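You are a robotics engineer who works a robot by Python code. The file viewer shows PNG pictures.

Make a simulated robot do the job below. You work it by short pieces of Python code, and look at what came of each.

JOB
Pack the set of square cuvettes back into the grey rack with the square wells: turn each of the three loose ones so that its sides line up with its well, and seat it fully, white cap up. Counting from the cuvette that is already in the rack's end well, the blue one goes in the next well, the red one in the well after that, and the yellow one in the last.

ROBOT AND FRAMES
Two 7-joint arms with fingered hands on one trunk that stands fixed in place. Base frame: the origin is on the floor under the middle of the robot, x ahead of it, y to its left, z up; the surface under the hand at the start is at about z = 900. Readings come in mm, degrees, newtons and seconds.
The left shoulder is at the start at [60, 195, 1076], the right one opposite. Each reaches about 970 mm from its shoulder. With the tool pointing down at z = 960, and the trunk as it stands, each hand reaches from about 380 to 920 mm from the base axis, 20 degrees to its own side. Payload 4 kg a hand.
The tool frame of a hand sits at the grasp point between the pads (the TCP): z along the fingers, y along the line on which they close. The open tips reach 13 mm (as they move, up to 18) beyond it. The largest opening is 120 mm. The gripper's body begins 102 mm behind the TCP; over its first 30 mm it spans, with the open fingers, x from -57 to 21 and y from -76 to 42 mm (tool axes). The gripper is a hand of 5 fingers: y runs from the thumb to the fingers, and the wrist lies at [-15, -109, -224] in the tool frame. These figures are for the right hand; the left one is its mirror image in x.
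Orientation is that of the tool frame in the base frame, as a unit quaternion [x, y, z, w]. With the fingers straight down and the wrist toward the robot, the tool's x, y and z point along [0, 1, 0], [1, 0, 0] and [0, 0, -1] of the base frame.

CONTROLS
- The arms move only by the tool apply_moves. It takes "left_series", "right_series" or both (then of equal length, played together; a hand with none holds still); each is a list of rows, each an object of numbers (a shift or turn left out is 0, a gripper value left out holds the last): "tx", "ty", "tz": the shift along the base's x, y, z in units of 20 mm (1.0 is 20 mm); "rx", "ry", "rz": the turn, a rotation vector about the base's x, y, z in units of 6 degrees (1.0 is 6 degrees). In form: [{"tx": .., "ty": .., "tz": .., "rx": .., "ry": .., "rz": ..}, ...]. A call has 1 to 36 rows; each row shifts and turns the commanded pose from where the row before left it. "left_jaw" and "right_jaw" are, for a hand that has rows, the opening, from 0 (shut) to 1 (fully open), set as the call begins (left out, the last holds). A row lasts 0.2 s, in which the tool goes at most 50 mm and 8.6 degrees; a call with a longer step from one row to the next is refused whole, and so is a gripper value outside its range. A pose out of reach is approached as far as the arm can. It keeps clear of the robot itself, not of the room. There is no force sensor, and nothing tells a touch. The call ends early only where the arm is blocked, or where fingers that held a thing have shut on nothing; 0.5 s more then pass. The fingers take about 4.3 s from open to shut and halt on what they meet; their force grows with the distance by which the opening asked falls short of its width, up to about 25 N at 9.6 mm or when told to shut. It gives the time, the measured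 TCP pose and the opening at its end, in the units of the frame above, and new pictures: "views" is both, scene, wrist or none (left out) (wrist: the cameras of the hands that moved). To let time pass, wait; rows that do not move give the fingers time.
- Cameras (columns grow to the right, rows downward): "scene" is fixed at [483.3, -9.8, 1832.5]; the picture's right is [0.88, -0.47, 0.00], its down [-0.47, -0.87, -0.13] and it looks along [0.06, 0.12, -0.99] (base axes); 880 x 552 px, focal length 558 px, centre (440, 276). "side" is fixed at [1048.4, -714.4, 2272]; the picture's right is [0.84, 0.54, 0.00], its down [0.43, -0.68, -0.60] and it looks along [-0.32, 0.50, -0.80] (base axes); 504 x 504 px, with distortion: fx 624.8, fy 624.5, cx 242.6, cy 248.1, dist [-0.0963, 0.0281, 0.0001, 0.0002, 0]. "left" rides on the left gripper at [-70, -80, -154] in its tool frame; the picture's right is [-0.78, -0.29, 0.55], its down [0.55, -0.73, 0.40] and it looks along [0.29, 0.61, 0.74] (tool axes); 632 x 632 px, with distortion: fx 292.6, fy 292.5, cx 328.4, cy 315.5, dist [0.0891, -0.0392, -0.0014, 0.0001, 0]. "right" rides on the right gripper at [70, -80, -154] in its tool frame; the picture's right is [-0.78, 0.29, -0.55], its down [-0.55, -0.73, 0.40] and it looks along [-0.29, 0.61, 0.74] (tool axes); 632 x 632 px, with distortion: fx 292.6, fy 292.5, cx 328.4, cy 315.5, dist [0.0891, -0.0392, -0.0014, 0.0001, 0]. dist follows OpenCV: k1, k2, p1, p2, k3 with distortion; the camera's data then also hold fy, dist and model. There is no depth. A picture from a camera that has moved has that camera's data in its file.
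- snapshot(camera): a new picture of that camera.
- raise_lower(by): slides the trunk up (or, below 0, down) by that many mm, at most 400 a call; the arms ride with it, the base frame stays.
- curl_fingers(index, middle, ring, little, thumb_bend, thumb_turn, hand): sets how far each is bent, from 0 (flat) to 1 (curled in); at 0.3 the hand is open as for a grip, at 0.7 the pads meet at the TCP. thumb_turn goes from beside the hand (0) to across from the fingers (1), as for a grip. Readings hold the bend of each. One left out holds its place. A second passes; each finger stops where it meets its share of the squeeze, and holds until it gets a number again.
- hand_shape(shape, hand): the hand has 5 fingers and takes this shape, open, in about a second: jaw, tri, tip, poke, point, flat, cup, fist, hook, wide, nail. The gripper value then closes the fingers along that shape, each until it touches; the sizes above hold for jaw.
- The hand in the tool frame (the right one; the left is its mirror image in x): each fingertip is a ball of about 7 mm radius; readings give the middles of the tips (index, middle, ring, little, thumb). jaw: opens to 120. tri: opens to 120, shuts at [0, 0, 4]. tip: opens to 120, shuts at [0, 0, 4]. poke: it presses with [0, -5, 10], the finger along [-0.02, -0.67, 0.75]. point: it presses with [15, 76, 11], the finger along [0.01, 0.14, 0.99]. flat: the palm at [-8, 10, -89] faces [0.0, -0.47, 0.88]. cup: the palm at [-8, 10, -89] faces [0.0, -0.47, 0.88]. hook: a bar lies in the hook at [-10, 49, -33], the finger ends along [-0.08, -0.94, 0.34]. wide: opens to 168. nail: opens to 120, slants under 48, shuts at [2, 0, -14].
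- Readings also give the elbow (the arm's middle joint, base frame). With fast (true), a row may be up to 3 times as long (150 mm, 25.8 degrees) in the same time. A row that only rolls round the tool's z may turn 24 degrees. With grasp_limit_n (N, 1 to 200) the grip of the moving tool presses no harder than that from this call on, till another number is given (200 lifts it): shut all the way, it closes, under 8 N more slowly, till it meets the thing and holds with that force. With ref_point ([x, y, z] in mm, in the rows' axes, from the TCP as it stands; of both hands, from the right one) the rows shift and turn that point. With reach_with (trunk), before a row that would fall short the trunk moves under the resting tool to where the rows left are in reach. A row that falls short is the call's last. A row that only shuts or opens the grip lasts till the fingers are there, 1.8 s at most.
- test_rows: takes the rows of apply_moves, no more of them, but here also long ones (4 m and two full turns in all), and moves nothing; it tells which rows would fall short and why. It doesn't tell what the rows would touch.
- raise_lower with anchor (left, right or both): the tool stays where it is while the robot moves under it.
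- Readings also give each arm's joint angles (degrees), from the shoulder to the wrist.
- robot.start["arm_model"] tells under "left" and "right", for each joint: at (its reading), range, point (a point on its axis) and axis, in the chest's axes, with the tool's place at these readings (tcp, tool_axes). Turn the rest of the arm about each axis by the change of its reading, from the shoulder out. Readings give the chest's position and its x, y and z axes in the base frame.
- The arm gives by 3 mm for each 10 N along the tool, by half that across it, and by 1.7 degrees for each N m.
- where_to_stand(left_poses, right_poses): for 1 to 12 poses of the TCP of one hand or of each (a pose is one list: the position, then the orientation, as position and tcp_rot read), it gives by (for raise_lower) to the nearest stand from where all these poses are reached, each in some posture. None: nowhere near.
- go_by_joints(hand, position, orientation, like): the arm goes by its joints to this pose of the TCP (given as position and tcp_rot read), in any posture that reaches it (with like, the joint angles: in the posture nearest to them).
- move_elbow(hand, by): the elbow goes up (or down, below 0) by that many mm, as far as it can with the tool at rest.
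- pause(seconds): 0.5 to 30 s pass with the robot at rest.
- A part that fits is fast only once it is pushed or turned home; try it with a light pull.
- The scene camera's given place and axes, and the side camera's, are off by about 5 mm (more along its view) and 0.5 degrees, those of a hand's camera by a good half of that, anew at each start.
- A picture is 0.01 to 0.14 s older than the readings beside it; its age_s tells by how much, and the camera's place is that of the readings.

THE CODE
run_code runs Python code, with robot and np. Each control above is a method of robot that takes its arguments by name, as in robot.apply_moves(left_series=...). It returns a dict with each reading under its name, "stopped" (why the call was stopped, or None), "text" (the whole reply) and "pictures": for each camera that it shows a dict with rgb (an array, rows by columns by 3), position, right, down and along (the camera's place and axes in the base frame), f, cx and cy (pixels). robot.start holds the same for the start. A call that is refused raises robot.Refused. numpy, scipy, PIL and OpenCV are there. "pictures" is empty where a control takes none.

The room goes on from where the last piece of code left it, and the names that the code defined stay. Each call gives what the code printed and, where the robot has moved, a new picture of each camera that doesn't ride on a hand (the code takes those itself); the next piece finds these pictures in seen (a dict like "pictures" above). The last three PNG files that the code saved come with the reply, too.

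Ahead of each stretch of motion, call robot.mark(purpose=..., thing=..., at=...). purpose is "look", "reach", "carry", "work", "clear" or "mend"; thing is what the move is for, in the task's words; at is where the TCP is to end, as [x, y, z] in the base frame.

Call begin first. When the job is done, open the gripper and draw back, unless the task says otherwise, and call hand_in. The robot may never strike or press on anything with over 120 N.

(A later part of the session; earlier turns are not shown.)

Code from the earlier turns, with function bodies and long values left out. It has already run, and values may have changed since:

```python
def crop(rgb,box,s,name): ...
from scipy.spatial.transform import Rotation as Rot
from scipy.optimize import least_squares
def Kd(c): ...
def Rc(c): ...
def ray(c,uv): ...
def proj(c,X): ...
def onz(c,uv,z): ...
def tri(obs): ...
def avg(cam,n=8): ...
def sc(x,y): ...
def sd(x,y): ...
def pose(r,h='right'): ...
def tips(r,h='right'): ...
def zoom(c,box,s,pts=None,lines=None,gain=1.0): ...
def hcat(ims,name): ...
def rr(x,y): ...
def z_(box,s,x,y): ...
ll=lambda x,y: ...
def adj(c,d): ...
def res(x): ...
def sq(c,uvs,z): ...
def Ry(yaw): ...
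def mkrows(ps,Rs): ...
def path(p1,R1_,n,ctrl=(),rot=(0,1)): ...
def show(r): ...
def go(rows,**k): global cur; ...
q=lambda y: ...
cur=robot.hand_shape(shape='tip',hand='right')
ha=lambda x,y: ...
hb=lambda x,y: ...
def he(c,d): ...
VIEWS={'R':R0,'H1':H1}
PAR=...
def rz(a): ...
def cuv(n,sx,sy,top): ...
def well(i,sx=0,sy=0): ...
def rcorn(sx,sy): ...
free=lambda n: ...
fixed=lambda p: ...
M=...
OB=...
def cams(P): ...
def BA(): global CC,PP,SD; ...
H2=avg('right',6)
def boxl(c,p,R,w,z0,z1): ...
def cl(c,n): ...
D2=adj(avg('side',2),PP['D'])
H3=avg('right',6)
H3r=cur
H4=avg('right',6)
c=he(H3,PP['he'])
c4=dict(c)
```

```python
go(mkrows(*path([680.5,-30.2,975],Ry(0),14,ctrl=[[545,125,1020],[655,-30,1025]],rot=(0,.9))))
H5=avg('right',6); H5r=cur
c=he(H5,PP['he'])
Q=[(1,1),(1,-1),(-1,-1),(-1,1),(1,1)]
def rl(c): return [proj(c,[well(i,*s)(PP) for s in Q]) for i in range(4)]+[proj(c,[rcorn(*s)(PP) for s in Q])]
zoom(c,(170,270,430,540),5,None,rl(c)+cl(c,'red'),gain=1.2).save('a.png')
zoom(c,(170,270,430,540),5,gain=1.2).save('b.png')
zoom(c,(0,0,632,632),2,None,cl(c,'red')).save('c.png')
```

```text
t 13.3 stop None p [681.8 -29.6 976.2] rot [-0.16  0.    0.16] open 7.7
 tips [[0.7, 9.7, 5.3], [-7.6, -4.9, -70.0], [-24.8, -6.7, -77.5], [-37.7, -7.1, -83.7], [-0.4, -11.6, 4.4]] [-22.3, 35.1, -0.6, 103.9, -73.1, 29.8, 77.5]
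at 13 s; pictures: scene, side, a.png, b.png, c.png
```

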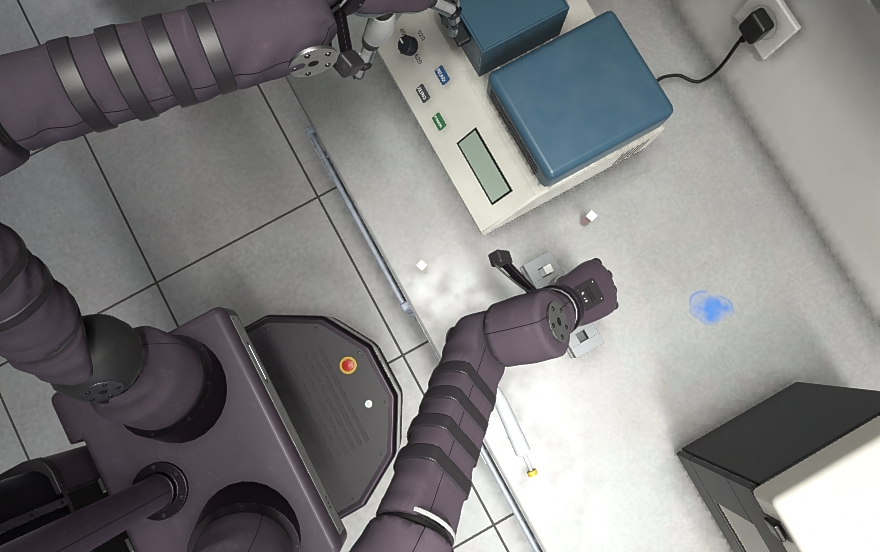

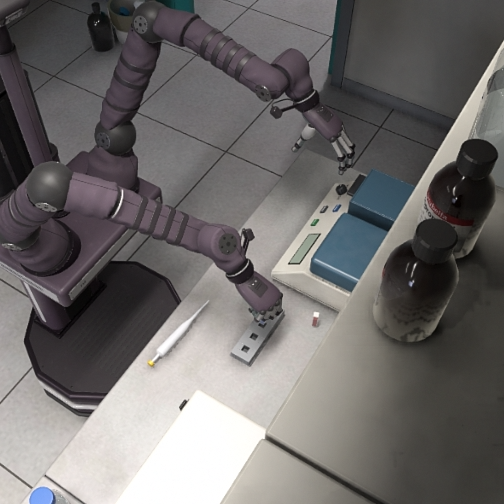

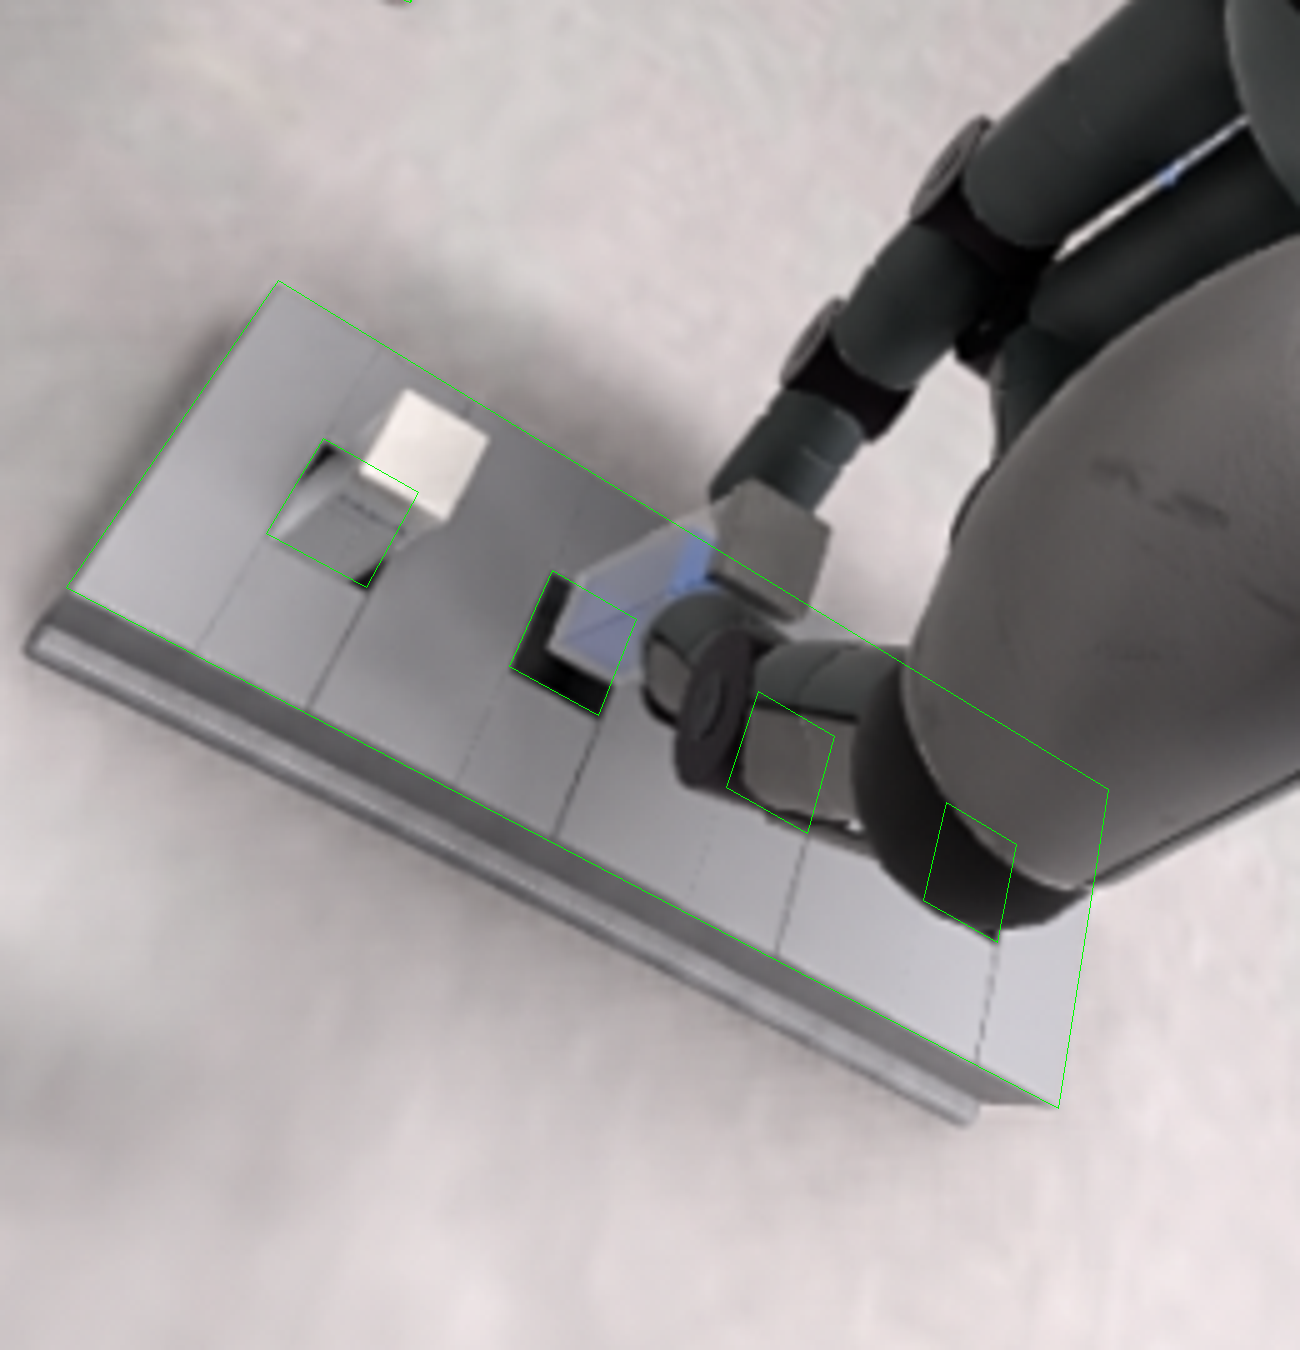

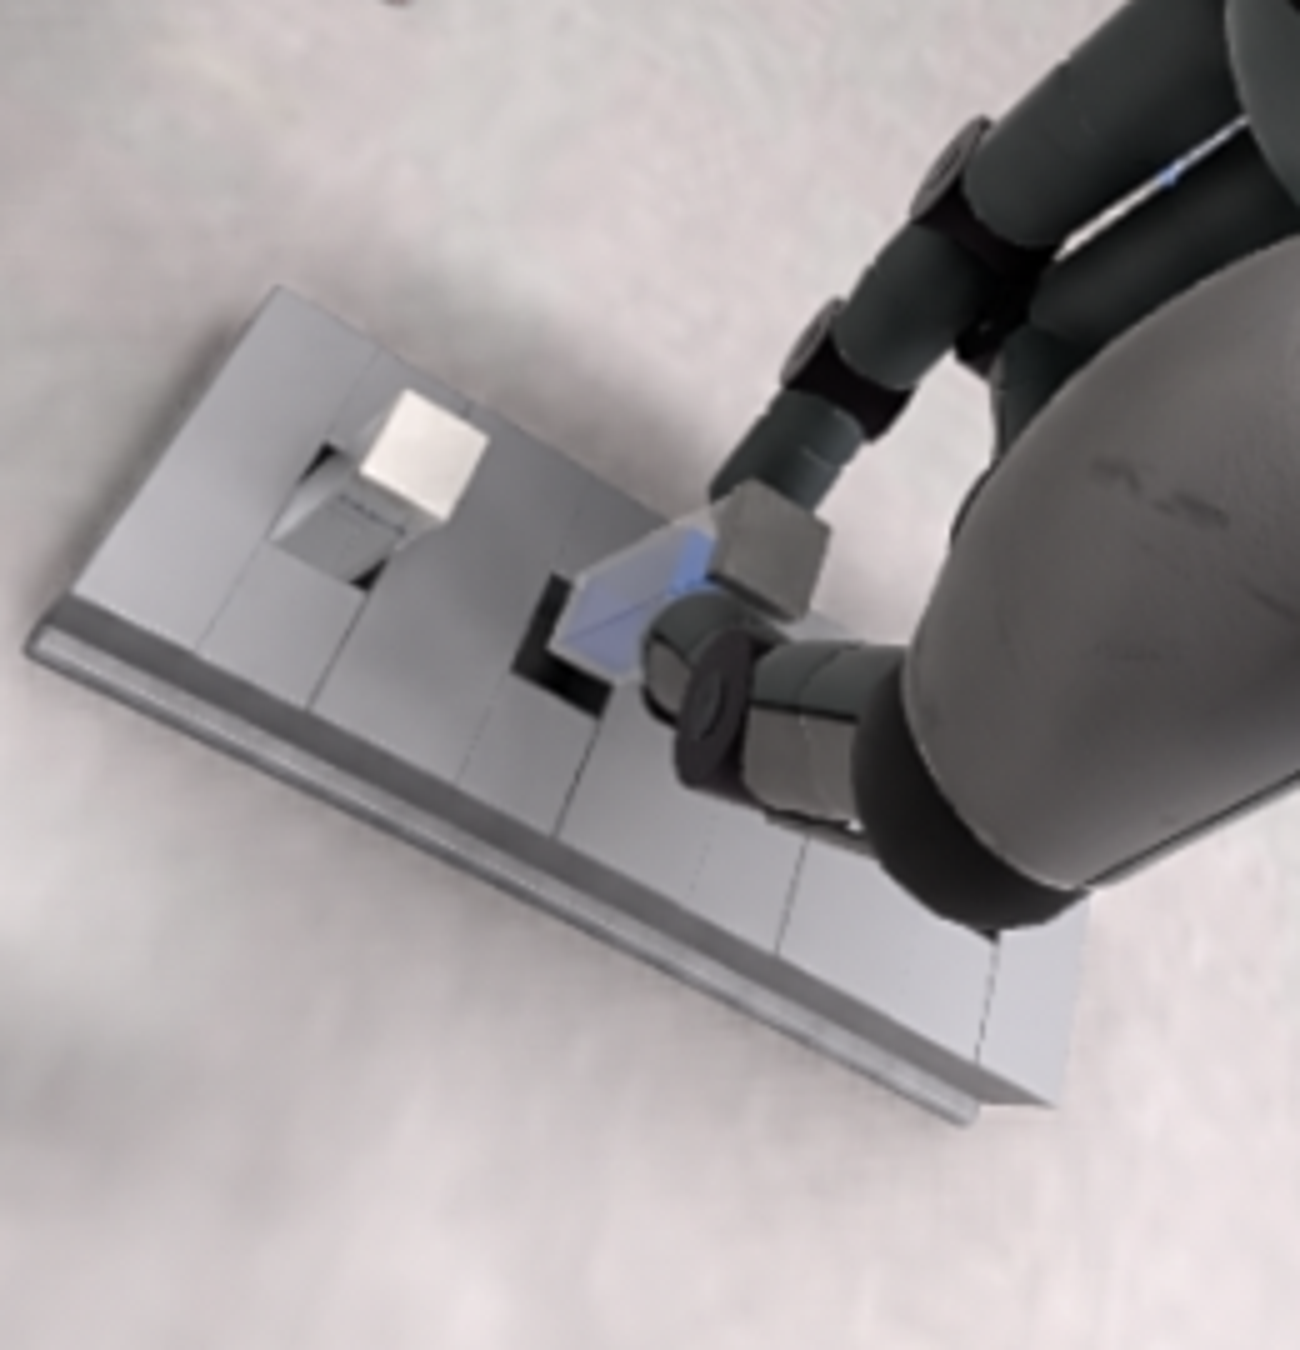

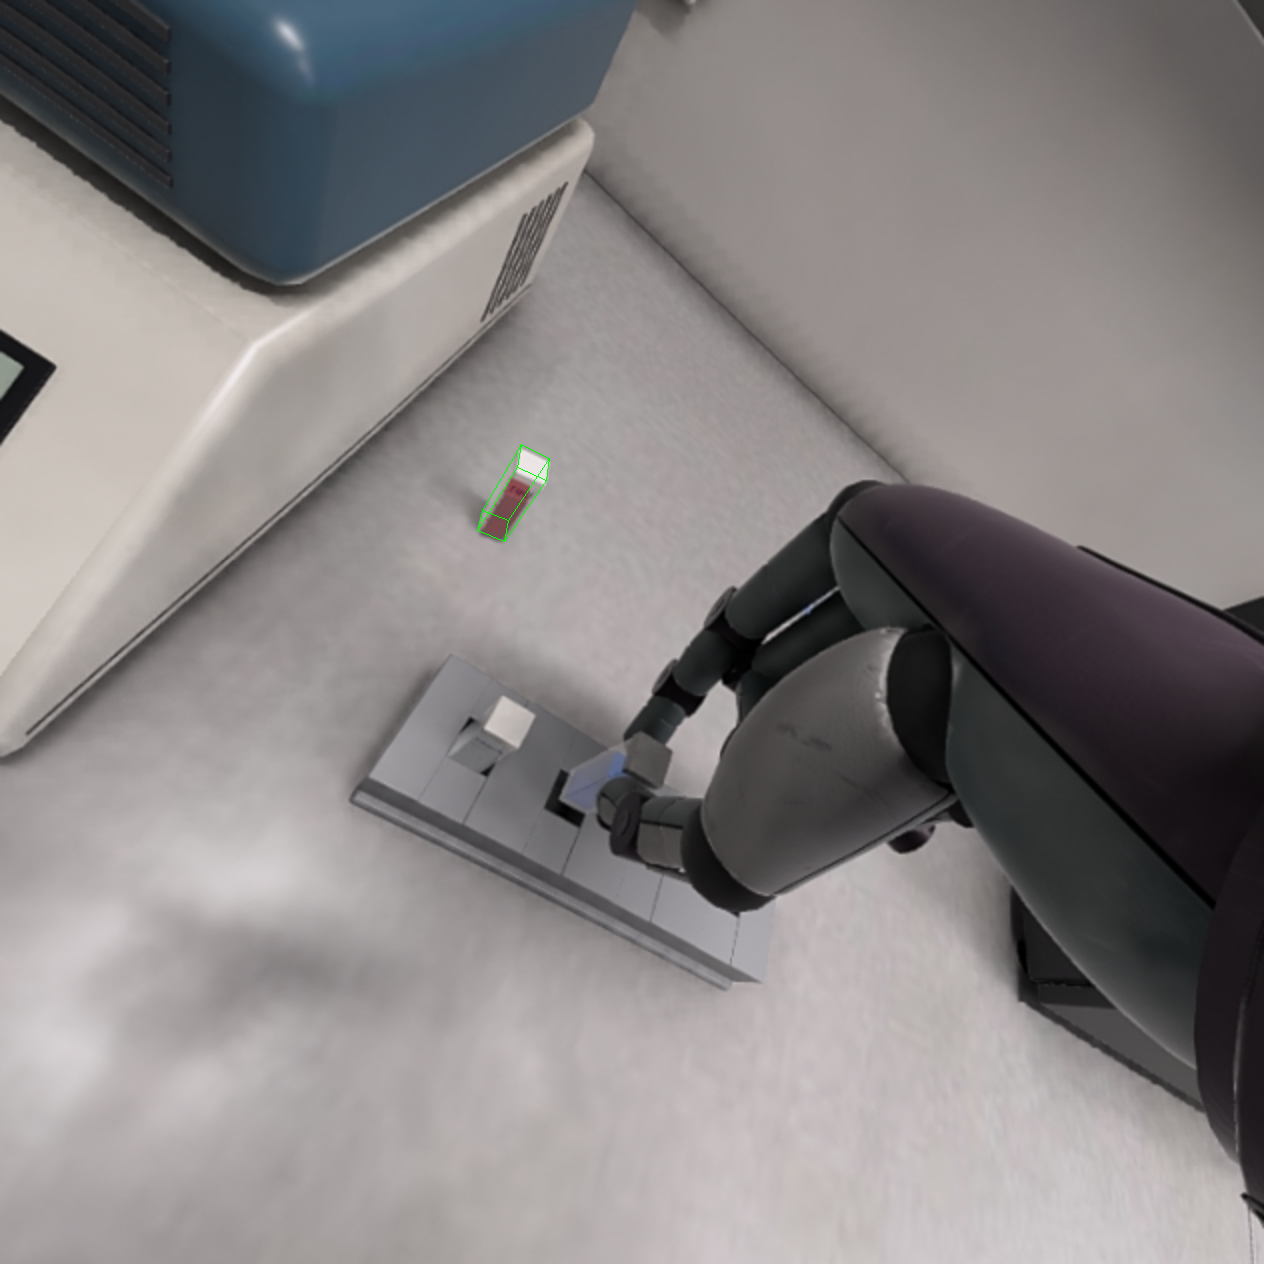

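```python
def addview(k,v): VIEWS[k]=v; PAR[k]=(np.zeros(6),0,[.35]*3+[.1]*3)
addview('H2',H2);addview('H4',H4);addview('H5',H5)
h2=lambda x,y:z_((255,330),7,x-770,y); h5=lambda x,y:z_((170,270),5,x,y)
for k,n,top,l in [('H2','blue',1,[(1,1,1228,243),(1,-1,1340,312),(-1,-1,1300,437),(-1,1,1182,368)]),('H2','blue',0,[(1,1,987,373),(-1,1,942,479),(-1,-1,1041,534)]),
   ('H2','yel',1,[(-1,-1,1328,1011),(-1,1,1214,897)]),('H2','yel',0,[(1,1,1020,805),(-1,1,944,920)]),
   ('H4','yel',1,[(1,1,1155,770),(1,-1,1249,873),(-1,-1,1173,1009),(-1,1,1069,905)]),('H4','yel',0,[(1,1,922,820),(-1,1,849,928)])]:
    for sx,sy,x,y in l: OB.append((k,cuv(n,sx,sy,top),h2(x,y),.4,n+str((sx,sy,top))))
OB+=[('H5',f,h5(*u),.35,'rack') for f,u in [(rcorn(1,1),(279,284)),(rcorn(-1,1),(72,590)),(rcorn(-1,-1),(1058,1107)),(well(0,1,1),(326,442)),(well(0,-1,1),(271,538)),(well(0,-1,-1),(368,590)),(well(1,1,1),(553,572)),(well(1,-1,1),(511,669)),(well(1,-1,-1),(600,718)),(well(3,-1,-1),(997,941)),(M['ref'],(425,455))]]
BA()
def fitheld(c,obs,zb,zs=.5):
    def f(x):
        R=Rot.from_rotvec(np.radians(x[3:])).as_matrix(); z0,h,w,wc=PP['dim']
        X=[x[:3]+R@[sx*(wc if t else w)/2,sy*(wc if t else w)/2,h*t] for sx,sy,t,u in obs]
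        return np.r_[((proj(c,X)-np.array([o[3] for o in obs]))/.35).ravel(),(x[2]-zb)/zs]
    s=least_squares(f,np.r_[pose(cur)[0][:2],zb,0,0,0]); print('held',s.x,np.sqrt(np.diag(np.linalg.inv(s.jac.T@s.jac))),s.cost); return s.x
off=pose(H3r)[0][2]-PP['dim'][0]
xb=fitheld(CC['H5'],[(1,1,1,h2(1228,249)),(1,-1,1,h2(1340,319)),(-1,-1,1,h2(1301,444)),(-1,1,1,h2(1183,375)),(1,1,0,h2(987,381)),(-1,1,0,h2(942,486)),(-1,-1,0,h2(1041,541))],pose(cur)[0][2]-off)
print(off,well(1)(PP),well(1)(PP)-xb[:3])
c=CC['H5']
zoom(c,(255,350,345,430),12,None,rl(c)+boxl(c,xb[:3],Rot.from_rotvec(np.radians(xb[3:])).as_matrix(),12.5,0,PP['dim'][1]),gain=1.3).save('a.png')
```

```text
S [-6.08 -5.08 -5.55 -0.51  0.56 -0.65] [3.07 3.77 1.35 0.24 0.22 0.1 ]
D [ 0.85  0.24  0.79  0.04  0.02 -0.6 ] [5.65 5.08 5.44 0.22 0.23 0.14]
L [ 1.62 -0.05 -1.43 -0.11  0.05 -0.03] [1.52 1.51 1.71 0.22 0.24 0.17]
he [ 0.26 -1.89 -3.21 -0.21 -0.25  0.2 ] [0.52 0.52 1.07 0.12 0.12 0.09]
R [-0.08 -0.14 -0.12 -0.07  0.01 -0.01] [0.33 0.34 0.34 0.09 0.08 0.08]
H1 [ 0.16 -0.08  0.07  0.01  0.07  0.03] [0.3  0.28 0.31 0.07 0.08 0.08]
blue [530.33 147.69  32.23] [0.73 0.36 0.54]
yel [508.35 111.53  16.46] [0.69 0.35 0.46]
red [785.64  50.63  17.99] [1.09 0.57 2.16]
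rack [680.61   9.42 922.55  -0.05  39.91  15.83  51.19  25.59] [0.9  0.47 1.19 0.12 0.1  0.12 0.27 0.17]
dim [900.11  49.7   12.25  12.91] [1.23 0.38 0.13 0.1 ]
p_ref [680.47   9.56 953.52] [0.9  0.48 1.18]
H2 [-0.06 -0.2   0.01 -0.04 -0.01 -0.03] [0.29 0.3  0.31 0.08 0.08 0.09]
H4 [-0.03  0.45 -0.16  0.13  0.02  0.04] [0.3  0.4  0.35 0.11 0.08 0.1 ]
H5 [-0.02  0.14  0.28 -0.01 -0.01 -0.05] [0.32 0.33 0.36 0.08 0.09 0.09]
cost 51.743836202472934 350
held [680.38 -29.28 932.46  -0.62  -0.1    0.39] [0.24 0.23 0.47 0.24 0.23 0.62] 2.8833915798516334
43.386624571423226 [680.58 -30.49 922.55] [ 0.19 -1.21 -9.91]
at 13 s; pictures: a.png
```

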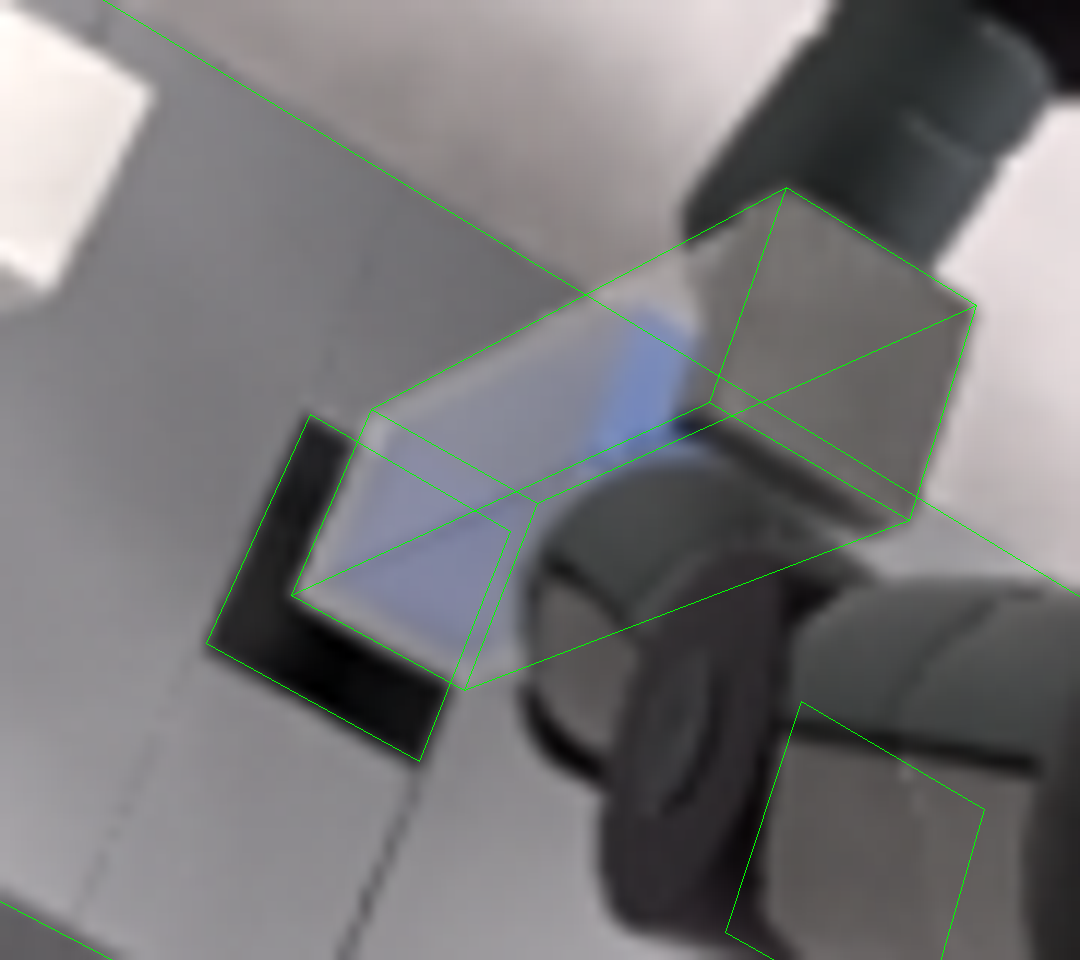

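```python
def incam(c,x):
    return Rc(c).T@(x[:3]-c['position']),Rc(c).T@Rot.from_rotvec(np.radians(x[3:])).as_matrix()
HELD=incam(CC['H5'],xb)
def check(i,box=(255,350,345,430)):
    H=avg('right',6); c=he(H,PP['he']); p=c['position']+Rc(c)@HELD[0]; R=Rc(c)@HELD[1]
    print('foot',p,'to well',well(i)(PP)-p,'rot',np.degrees(Rot.from_matrix(R).as_rotvec()))
    hcat([zoom(c,box,9,None,rl(c)+boxl(c,p,R,12.5,0,PP['dim'][1]),gain=1.3),zoom(c,box,9,gain=1.3)],'a.png'); return H,p
go(mkrows(*path(pose(cur)[0]+[.2,-1.2,-7.5],None,3)))
H6,p=check(1)
```

```text
t 14.4 stop None p [681.4 -29.7 966.6] rot [-0.16 -0.16  0.16] open 7.7
 tips [[0.7, 9.7, 5.3], [-7.6, -4.9, -70.0], [-24.8, -6.7, -77.5], [-37.7, -7.1, -83.7], [-0.4, -11.6, 4.4]] [-22.4, 35.7, -1.5, 104.3, -74.5, 28.7, 78.9]
foot [680.77 -30.2  924.2 ] to well [-0.19 -0.29 -1.65] rot [-0.58 -0.14  0.4 ]
at 14 s; pictures: scene, side, a.png
```

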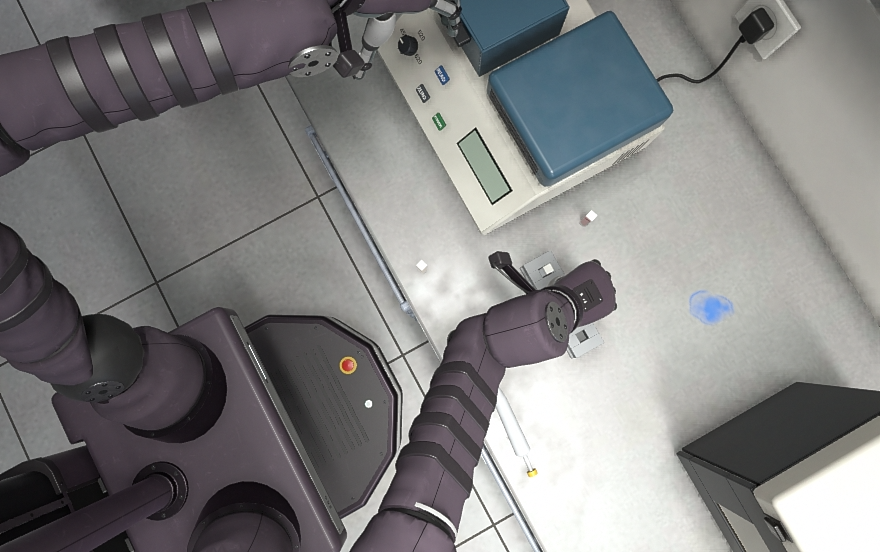

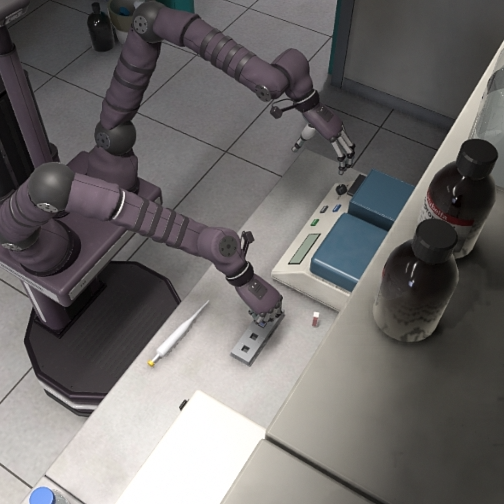

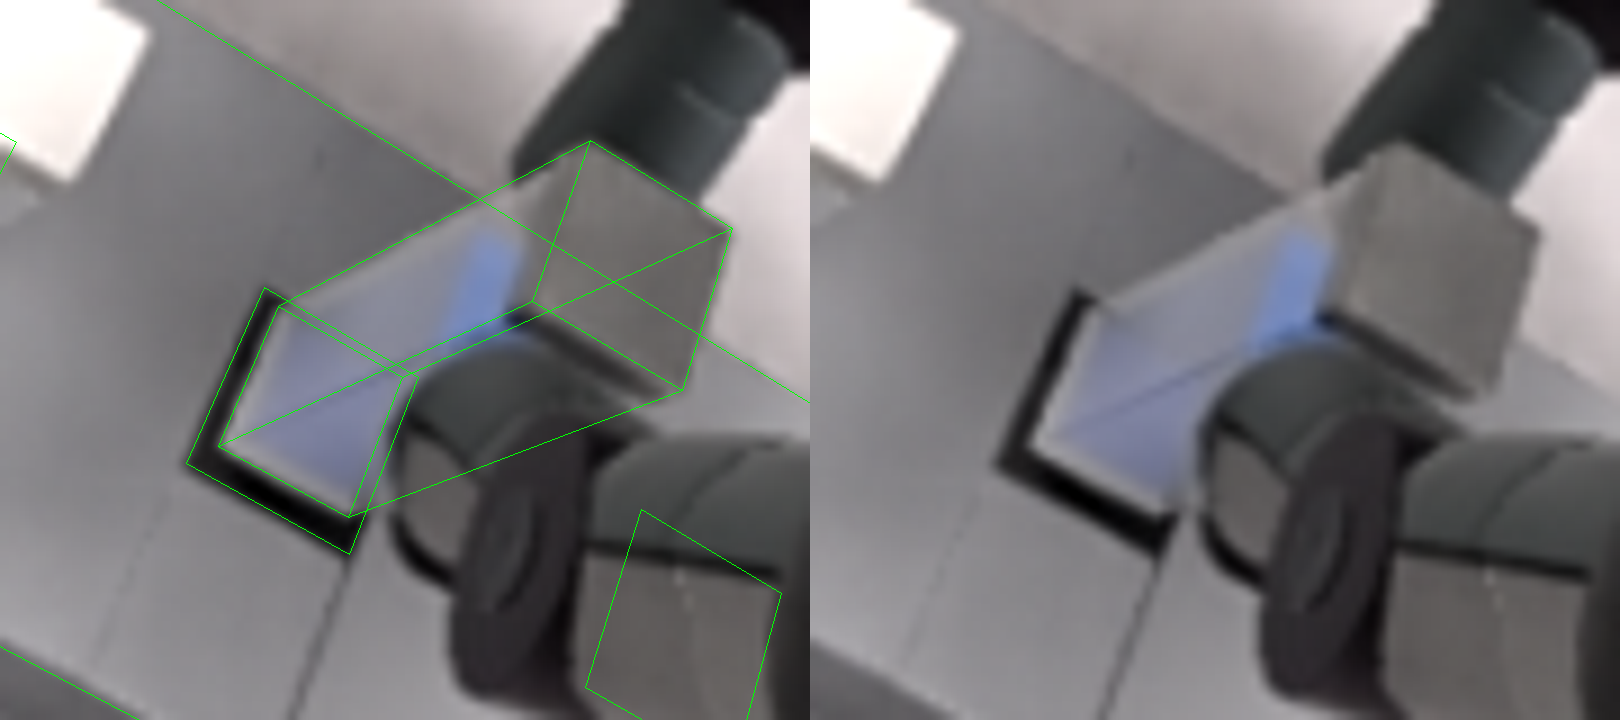

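```python
robot.mark(purpose='carry',thing='blue cuvette',at=[681.2,-30,946])
go(mkrows(*path(pose(cur)[0]+[-.2,-.3,-20.8],None,7)))
H7,p=check(1,(225,335,345,435))
```

```text
t 16.1 stop None p [681.3 -30.6 947.1] rot [-0.16 -0.16  0.16] open 7.7
 tips [[0.7, 9.7, 5.3], [-7.6, -4.9, -70.0], [-24.8, -6.7, -77.5], [-37.7, -7.1, -83.7], [-0.4, -11.6, 4.4]] [-22.9, 37.2, -3.8, 105.5, -78.7, 26.2, 83.5]
foot [680.96 -30.8  904.28] to well [-0.38  0.31 18.27] rot [-0.51 -0.12  0.36]
at 16 s; pictures: scene, side
```

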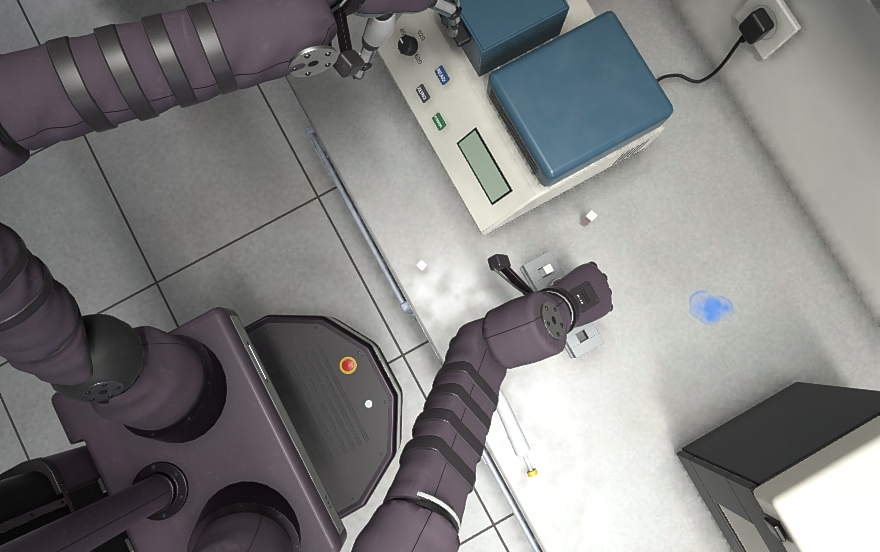

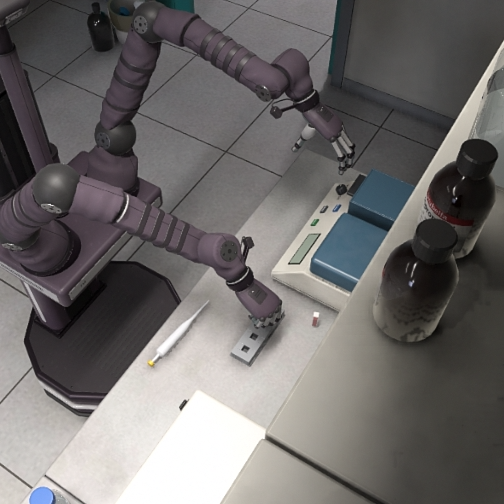

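View /workdir/runs/start0/a.png

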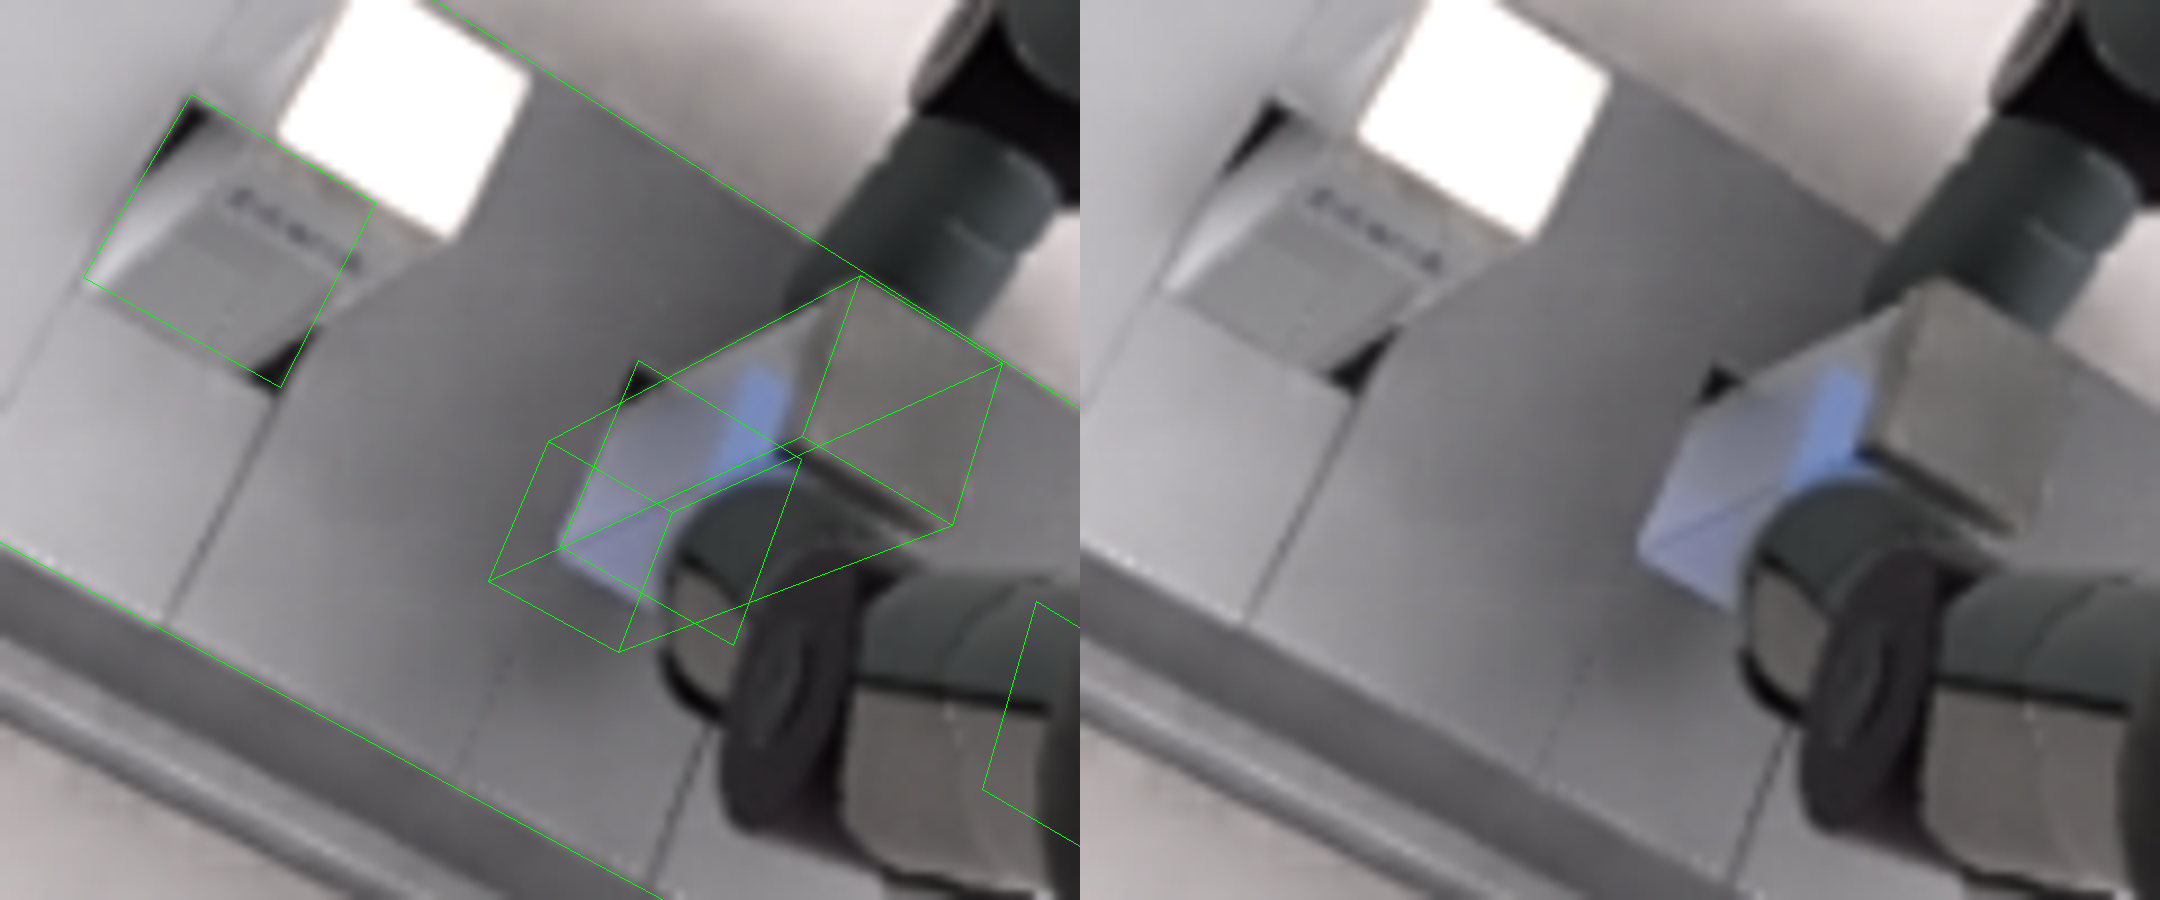

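```python
robot.mark(purpose='work',thing='blue cuvette',at=[681.2,-30.5,946])
go([dict(tz=-1/20)])
H8,p=check(1)
robot.mark(purpose='clear',thing='blue cuvette',at=[681.2,-30.5,946])
go([{}],right_jaw=0.25)
H9=avg('right',6); c=he(H9,PP['he'])
seat=lambda c,i:boxl(c,np.r_[well(i)(PP)[:2],PP['p_ref'][2]],np.eye(3),12.9,-31,0)
zoom(c,(220,315,370,455),8,None,rl(c)+seat(c,0)+seat(c,1),gain=1.3).save('b.png')
```

```text
t 16.5 stop None p [681.1 -30.5 947. ] rot [-0.16 -0.16  0.16] open 7.7
 tips [[0.7, 9.7, 5.3], [-7.6, -4.9, -70.0], [-24.8, -6.7, -77.5], [-37.7, -7.1, -83.7], [-0.4, -11.6, 4.4]] [-23.0, 37.2, -3.9, 105.5, -78.8, 26.2, 83.6]
foot [680.85 -30.77 904.21] to well [-0.27  0.28 18.34] rot [-0.5  -0.15  0.36]
t 17.9 stop None p [681.3 -31.  946.9] rot [-0.16 -0.16  0.16] open 30.7
 tips [[0.1, 21.8, 4.5], [-8.2, -7.8, -57.4], [-24.1, -10.2, -65.7], [-37.5, -10.5, -73.2], [-0.6, -22.9, 4.7]] [-23.0, 37.2, -3.9, 105.6, -79.0, 26.1, 83.8]
at 18 s; pictures: scene, side, a.png, b.png
```

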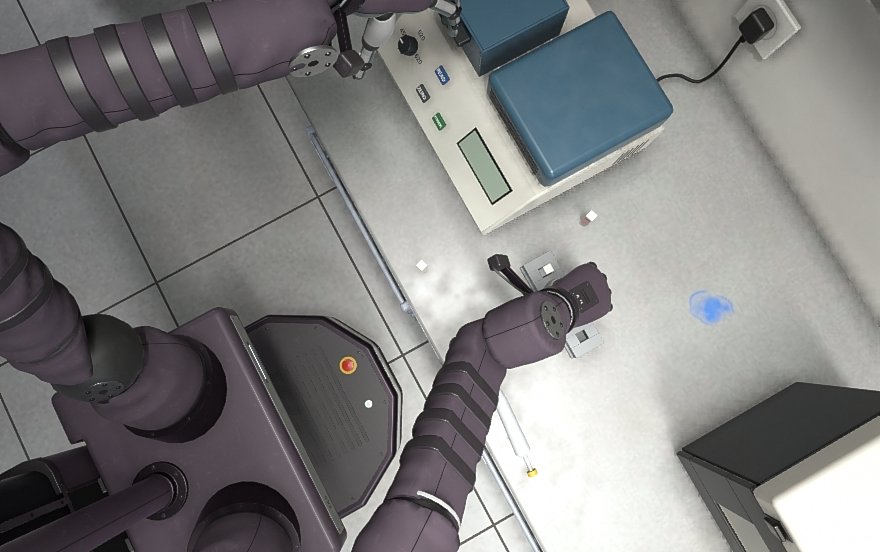

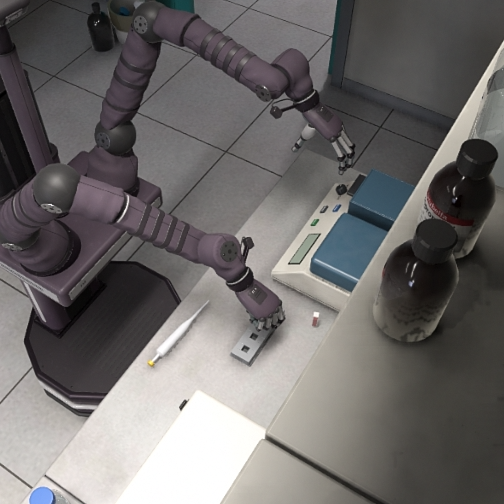

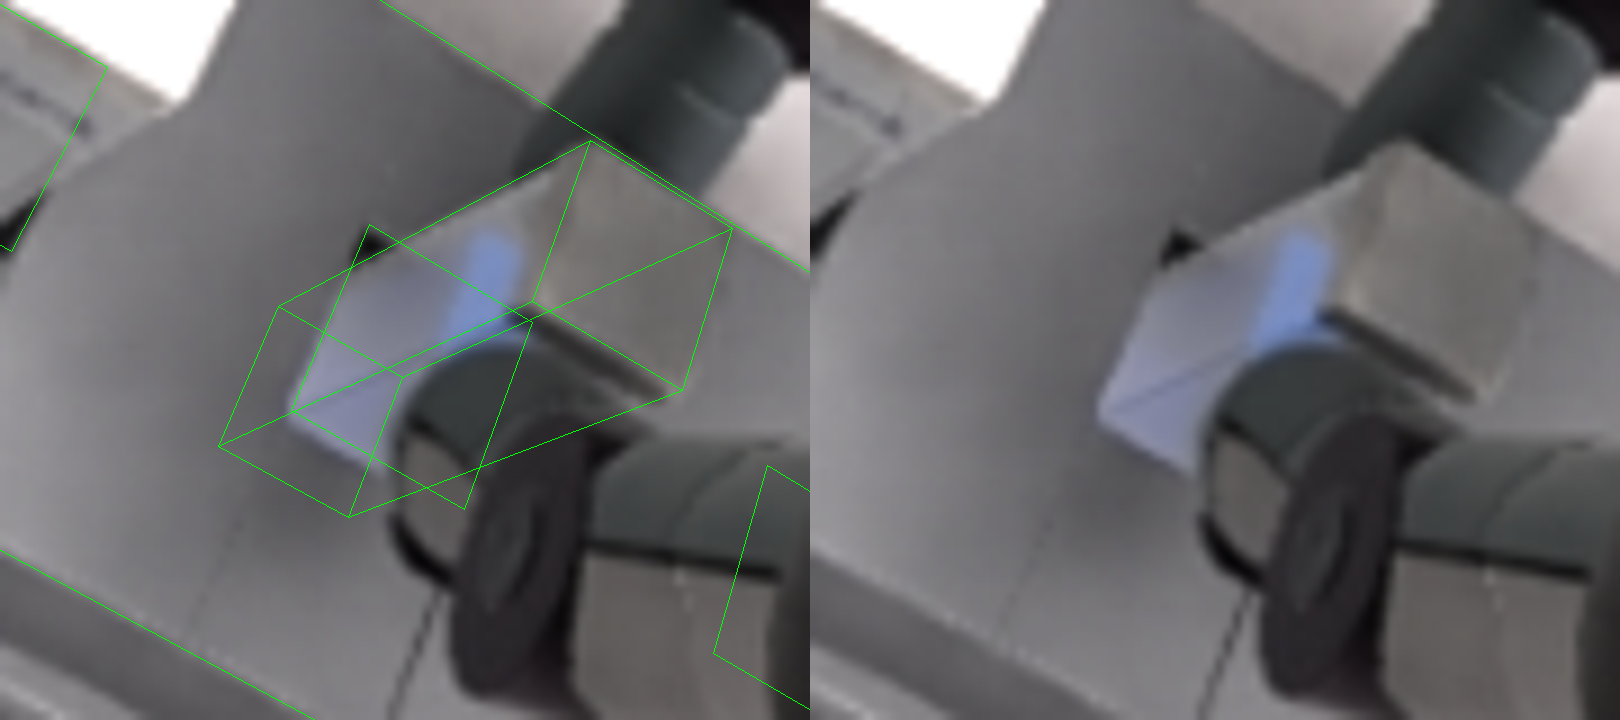

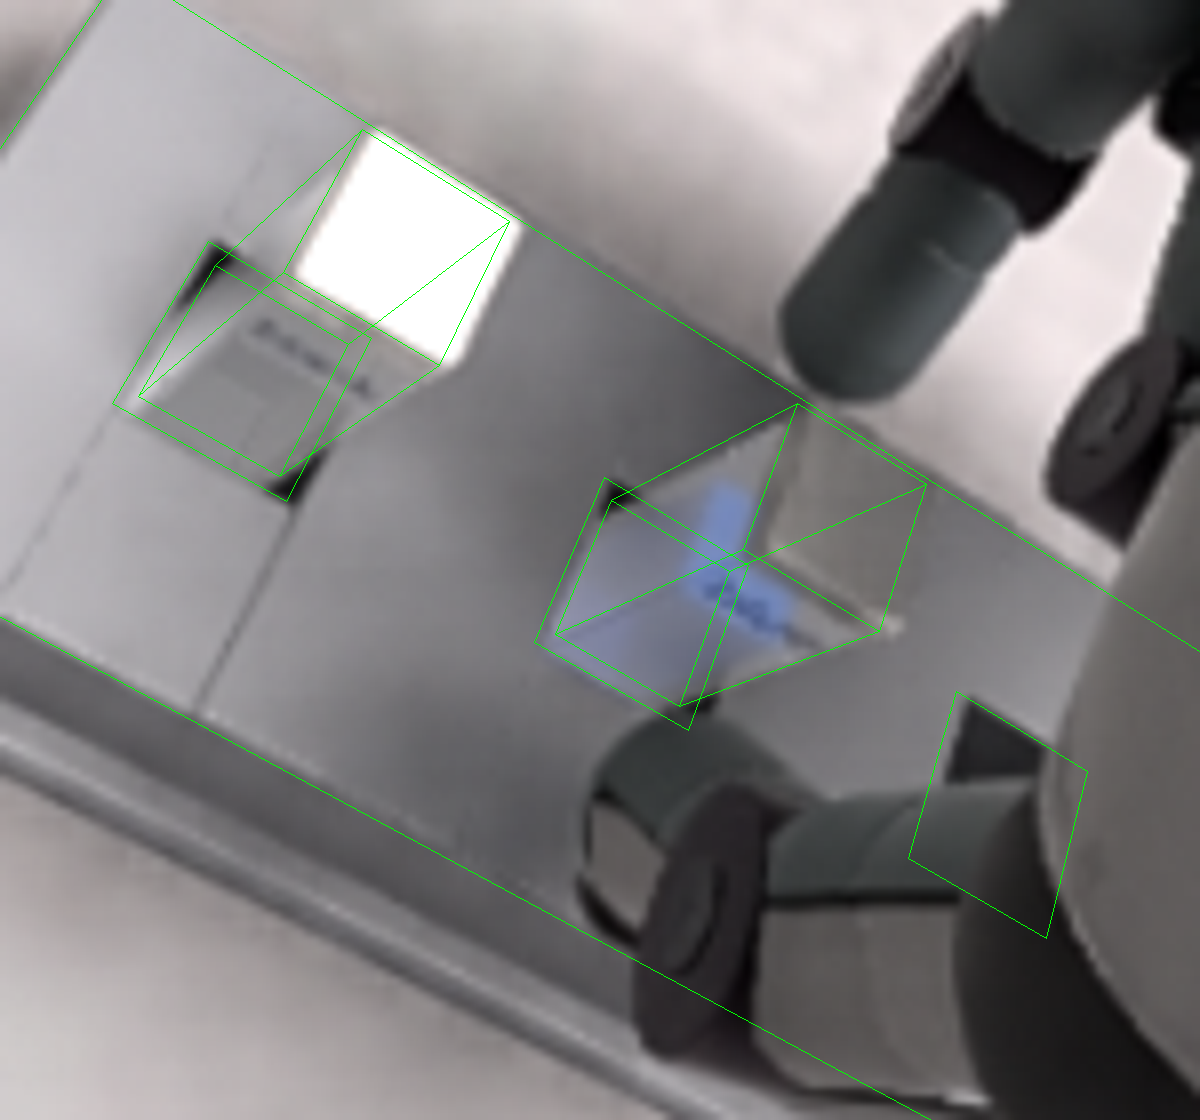

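```python
robot.mark(purpose='reach',thing='red cuvette',at=[785.8,50.7,980])
ps,Rs=path([785.8,50.7,980],Ry(18),13,ctrl=[[681,-31,1000],[681,-31,1020],[780,45,1020]],rot=(.2,.95))
print(np.array(ps))
rows=mkrows(ps,Rs); t=robot.test_rows(right_series=rows)['text']; print(t)
if t.startswith('every'):
    go(rows)
    H10=avg('right',6); c=he(H10,PP['he'])
    hcat([zoom(c,(245,340,345,440),9,proj(c,tips(cur)[[0,4]]),cl(c,'red'),gain=1.3),zoom(c,(245,340,345,440),9,gain=1.3)],'a.png')
    zoom(c,(0,0,632,632),2,None,rl(c)+seat(c,0)+seat(c,1)).save('b.png')
```

```text
[[ 681.3   -31.    946.9 ]
 [ 681.28  -30.99  953.47]
 [ 681.45  -30.82  963.77]
 [ 682.56  -29.92  975.85]
 [ 685.94  -27.28  987.82]
 [ 693.07  -21.76  998.1 ]
 [ 704.8   -12.7  1005.53]
 [ 720.71   -0.4  1009.39]
 [ 738.93   13.7  1009.43]
 [ 756.59   27.43 1005.92]
 [ 770.87   38.61  999.68]
 [ 780.12   45.96  992.06]
 [ 784.52   49.56  984.86]
 [ 785.8    50.7   980.  ]]
every row is in reach
right fingertips at the last pose, as now bent (base frame): [[806.0, 58.0, 974.0], [780.0, 41.0, 1036.0], [783.0, 25.0, 1045.0], [786.0, 13.0, 1053.0], [764.0, 44.0, 975.0]]
t 21.0 stop None p [785.7  51.  978.3] rot [ 0.08 -0.08 17.82] open 31.0
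 tips [[0.1, 21.8, 4.5], [-8.0, -7.4, -55.8], [-24.1, -10.2, -65.7], [-37.5, -10.5, -73.2], [-0.6, -22.9, 4.7]] [-14.4, 57.0, 18.2, 65.3, -56.5, 39.4, 35.4]
at 21 s; pictures: scene, side, a.png, b.png
```

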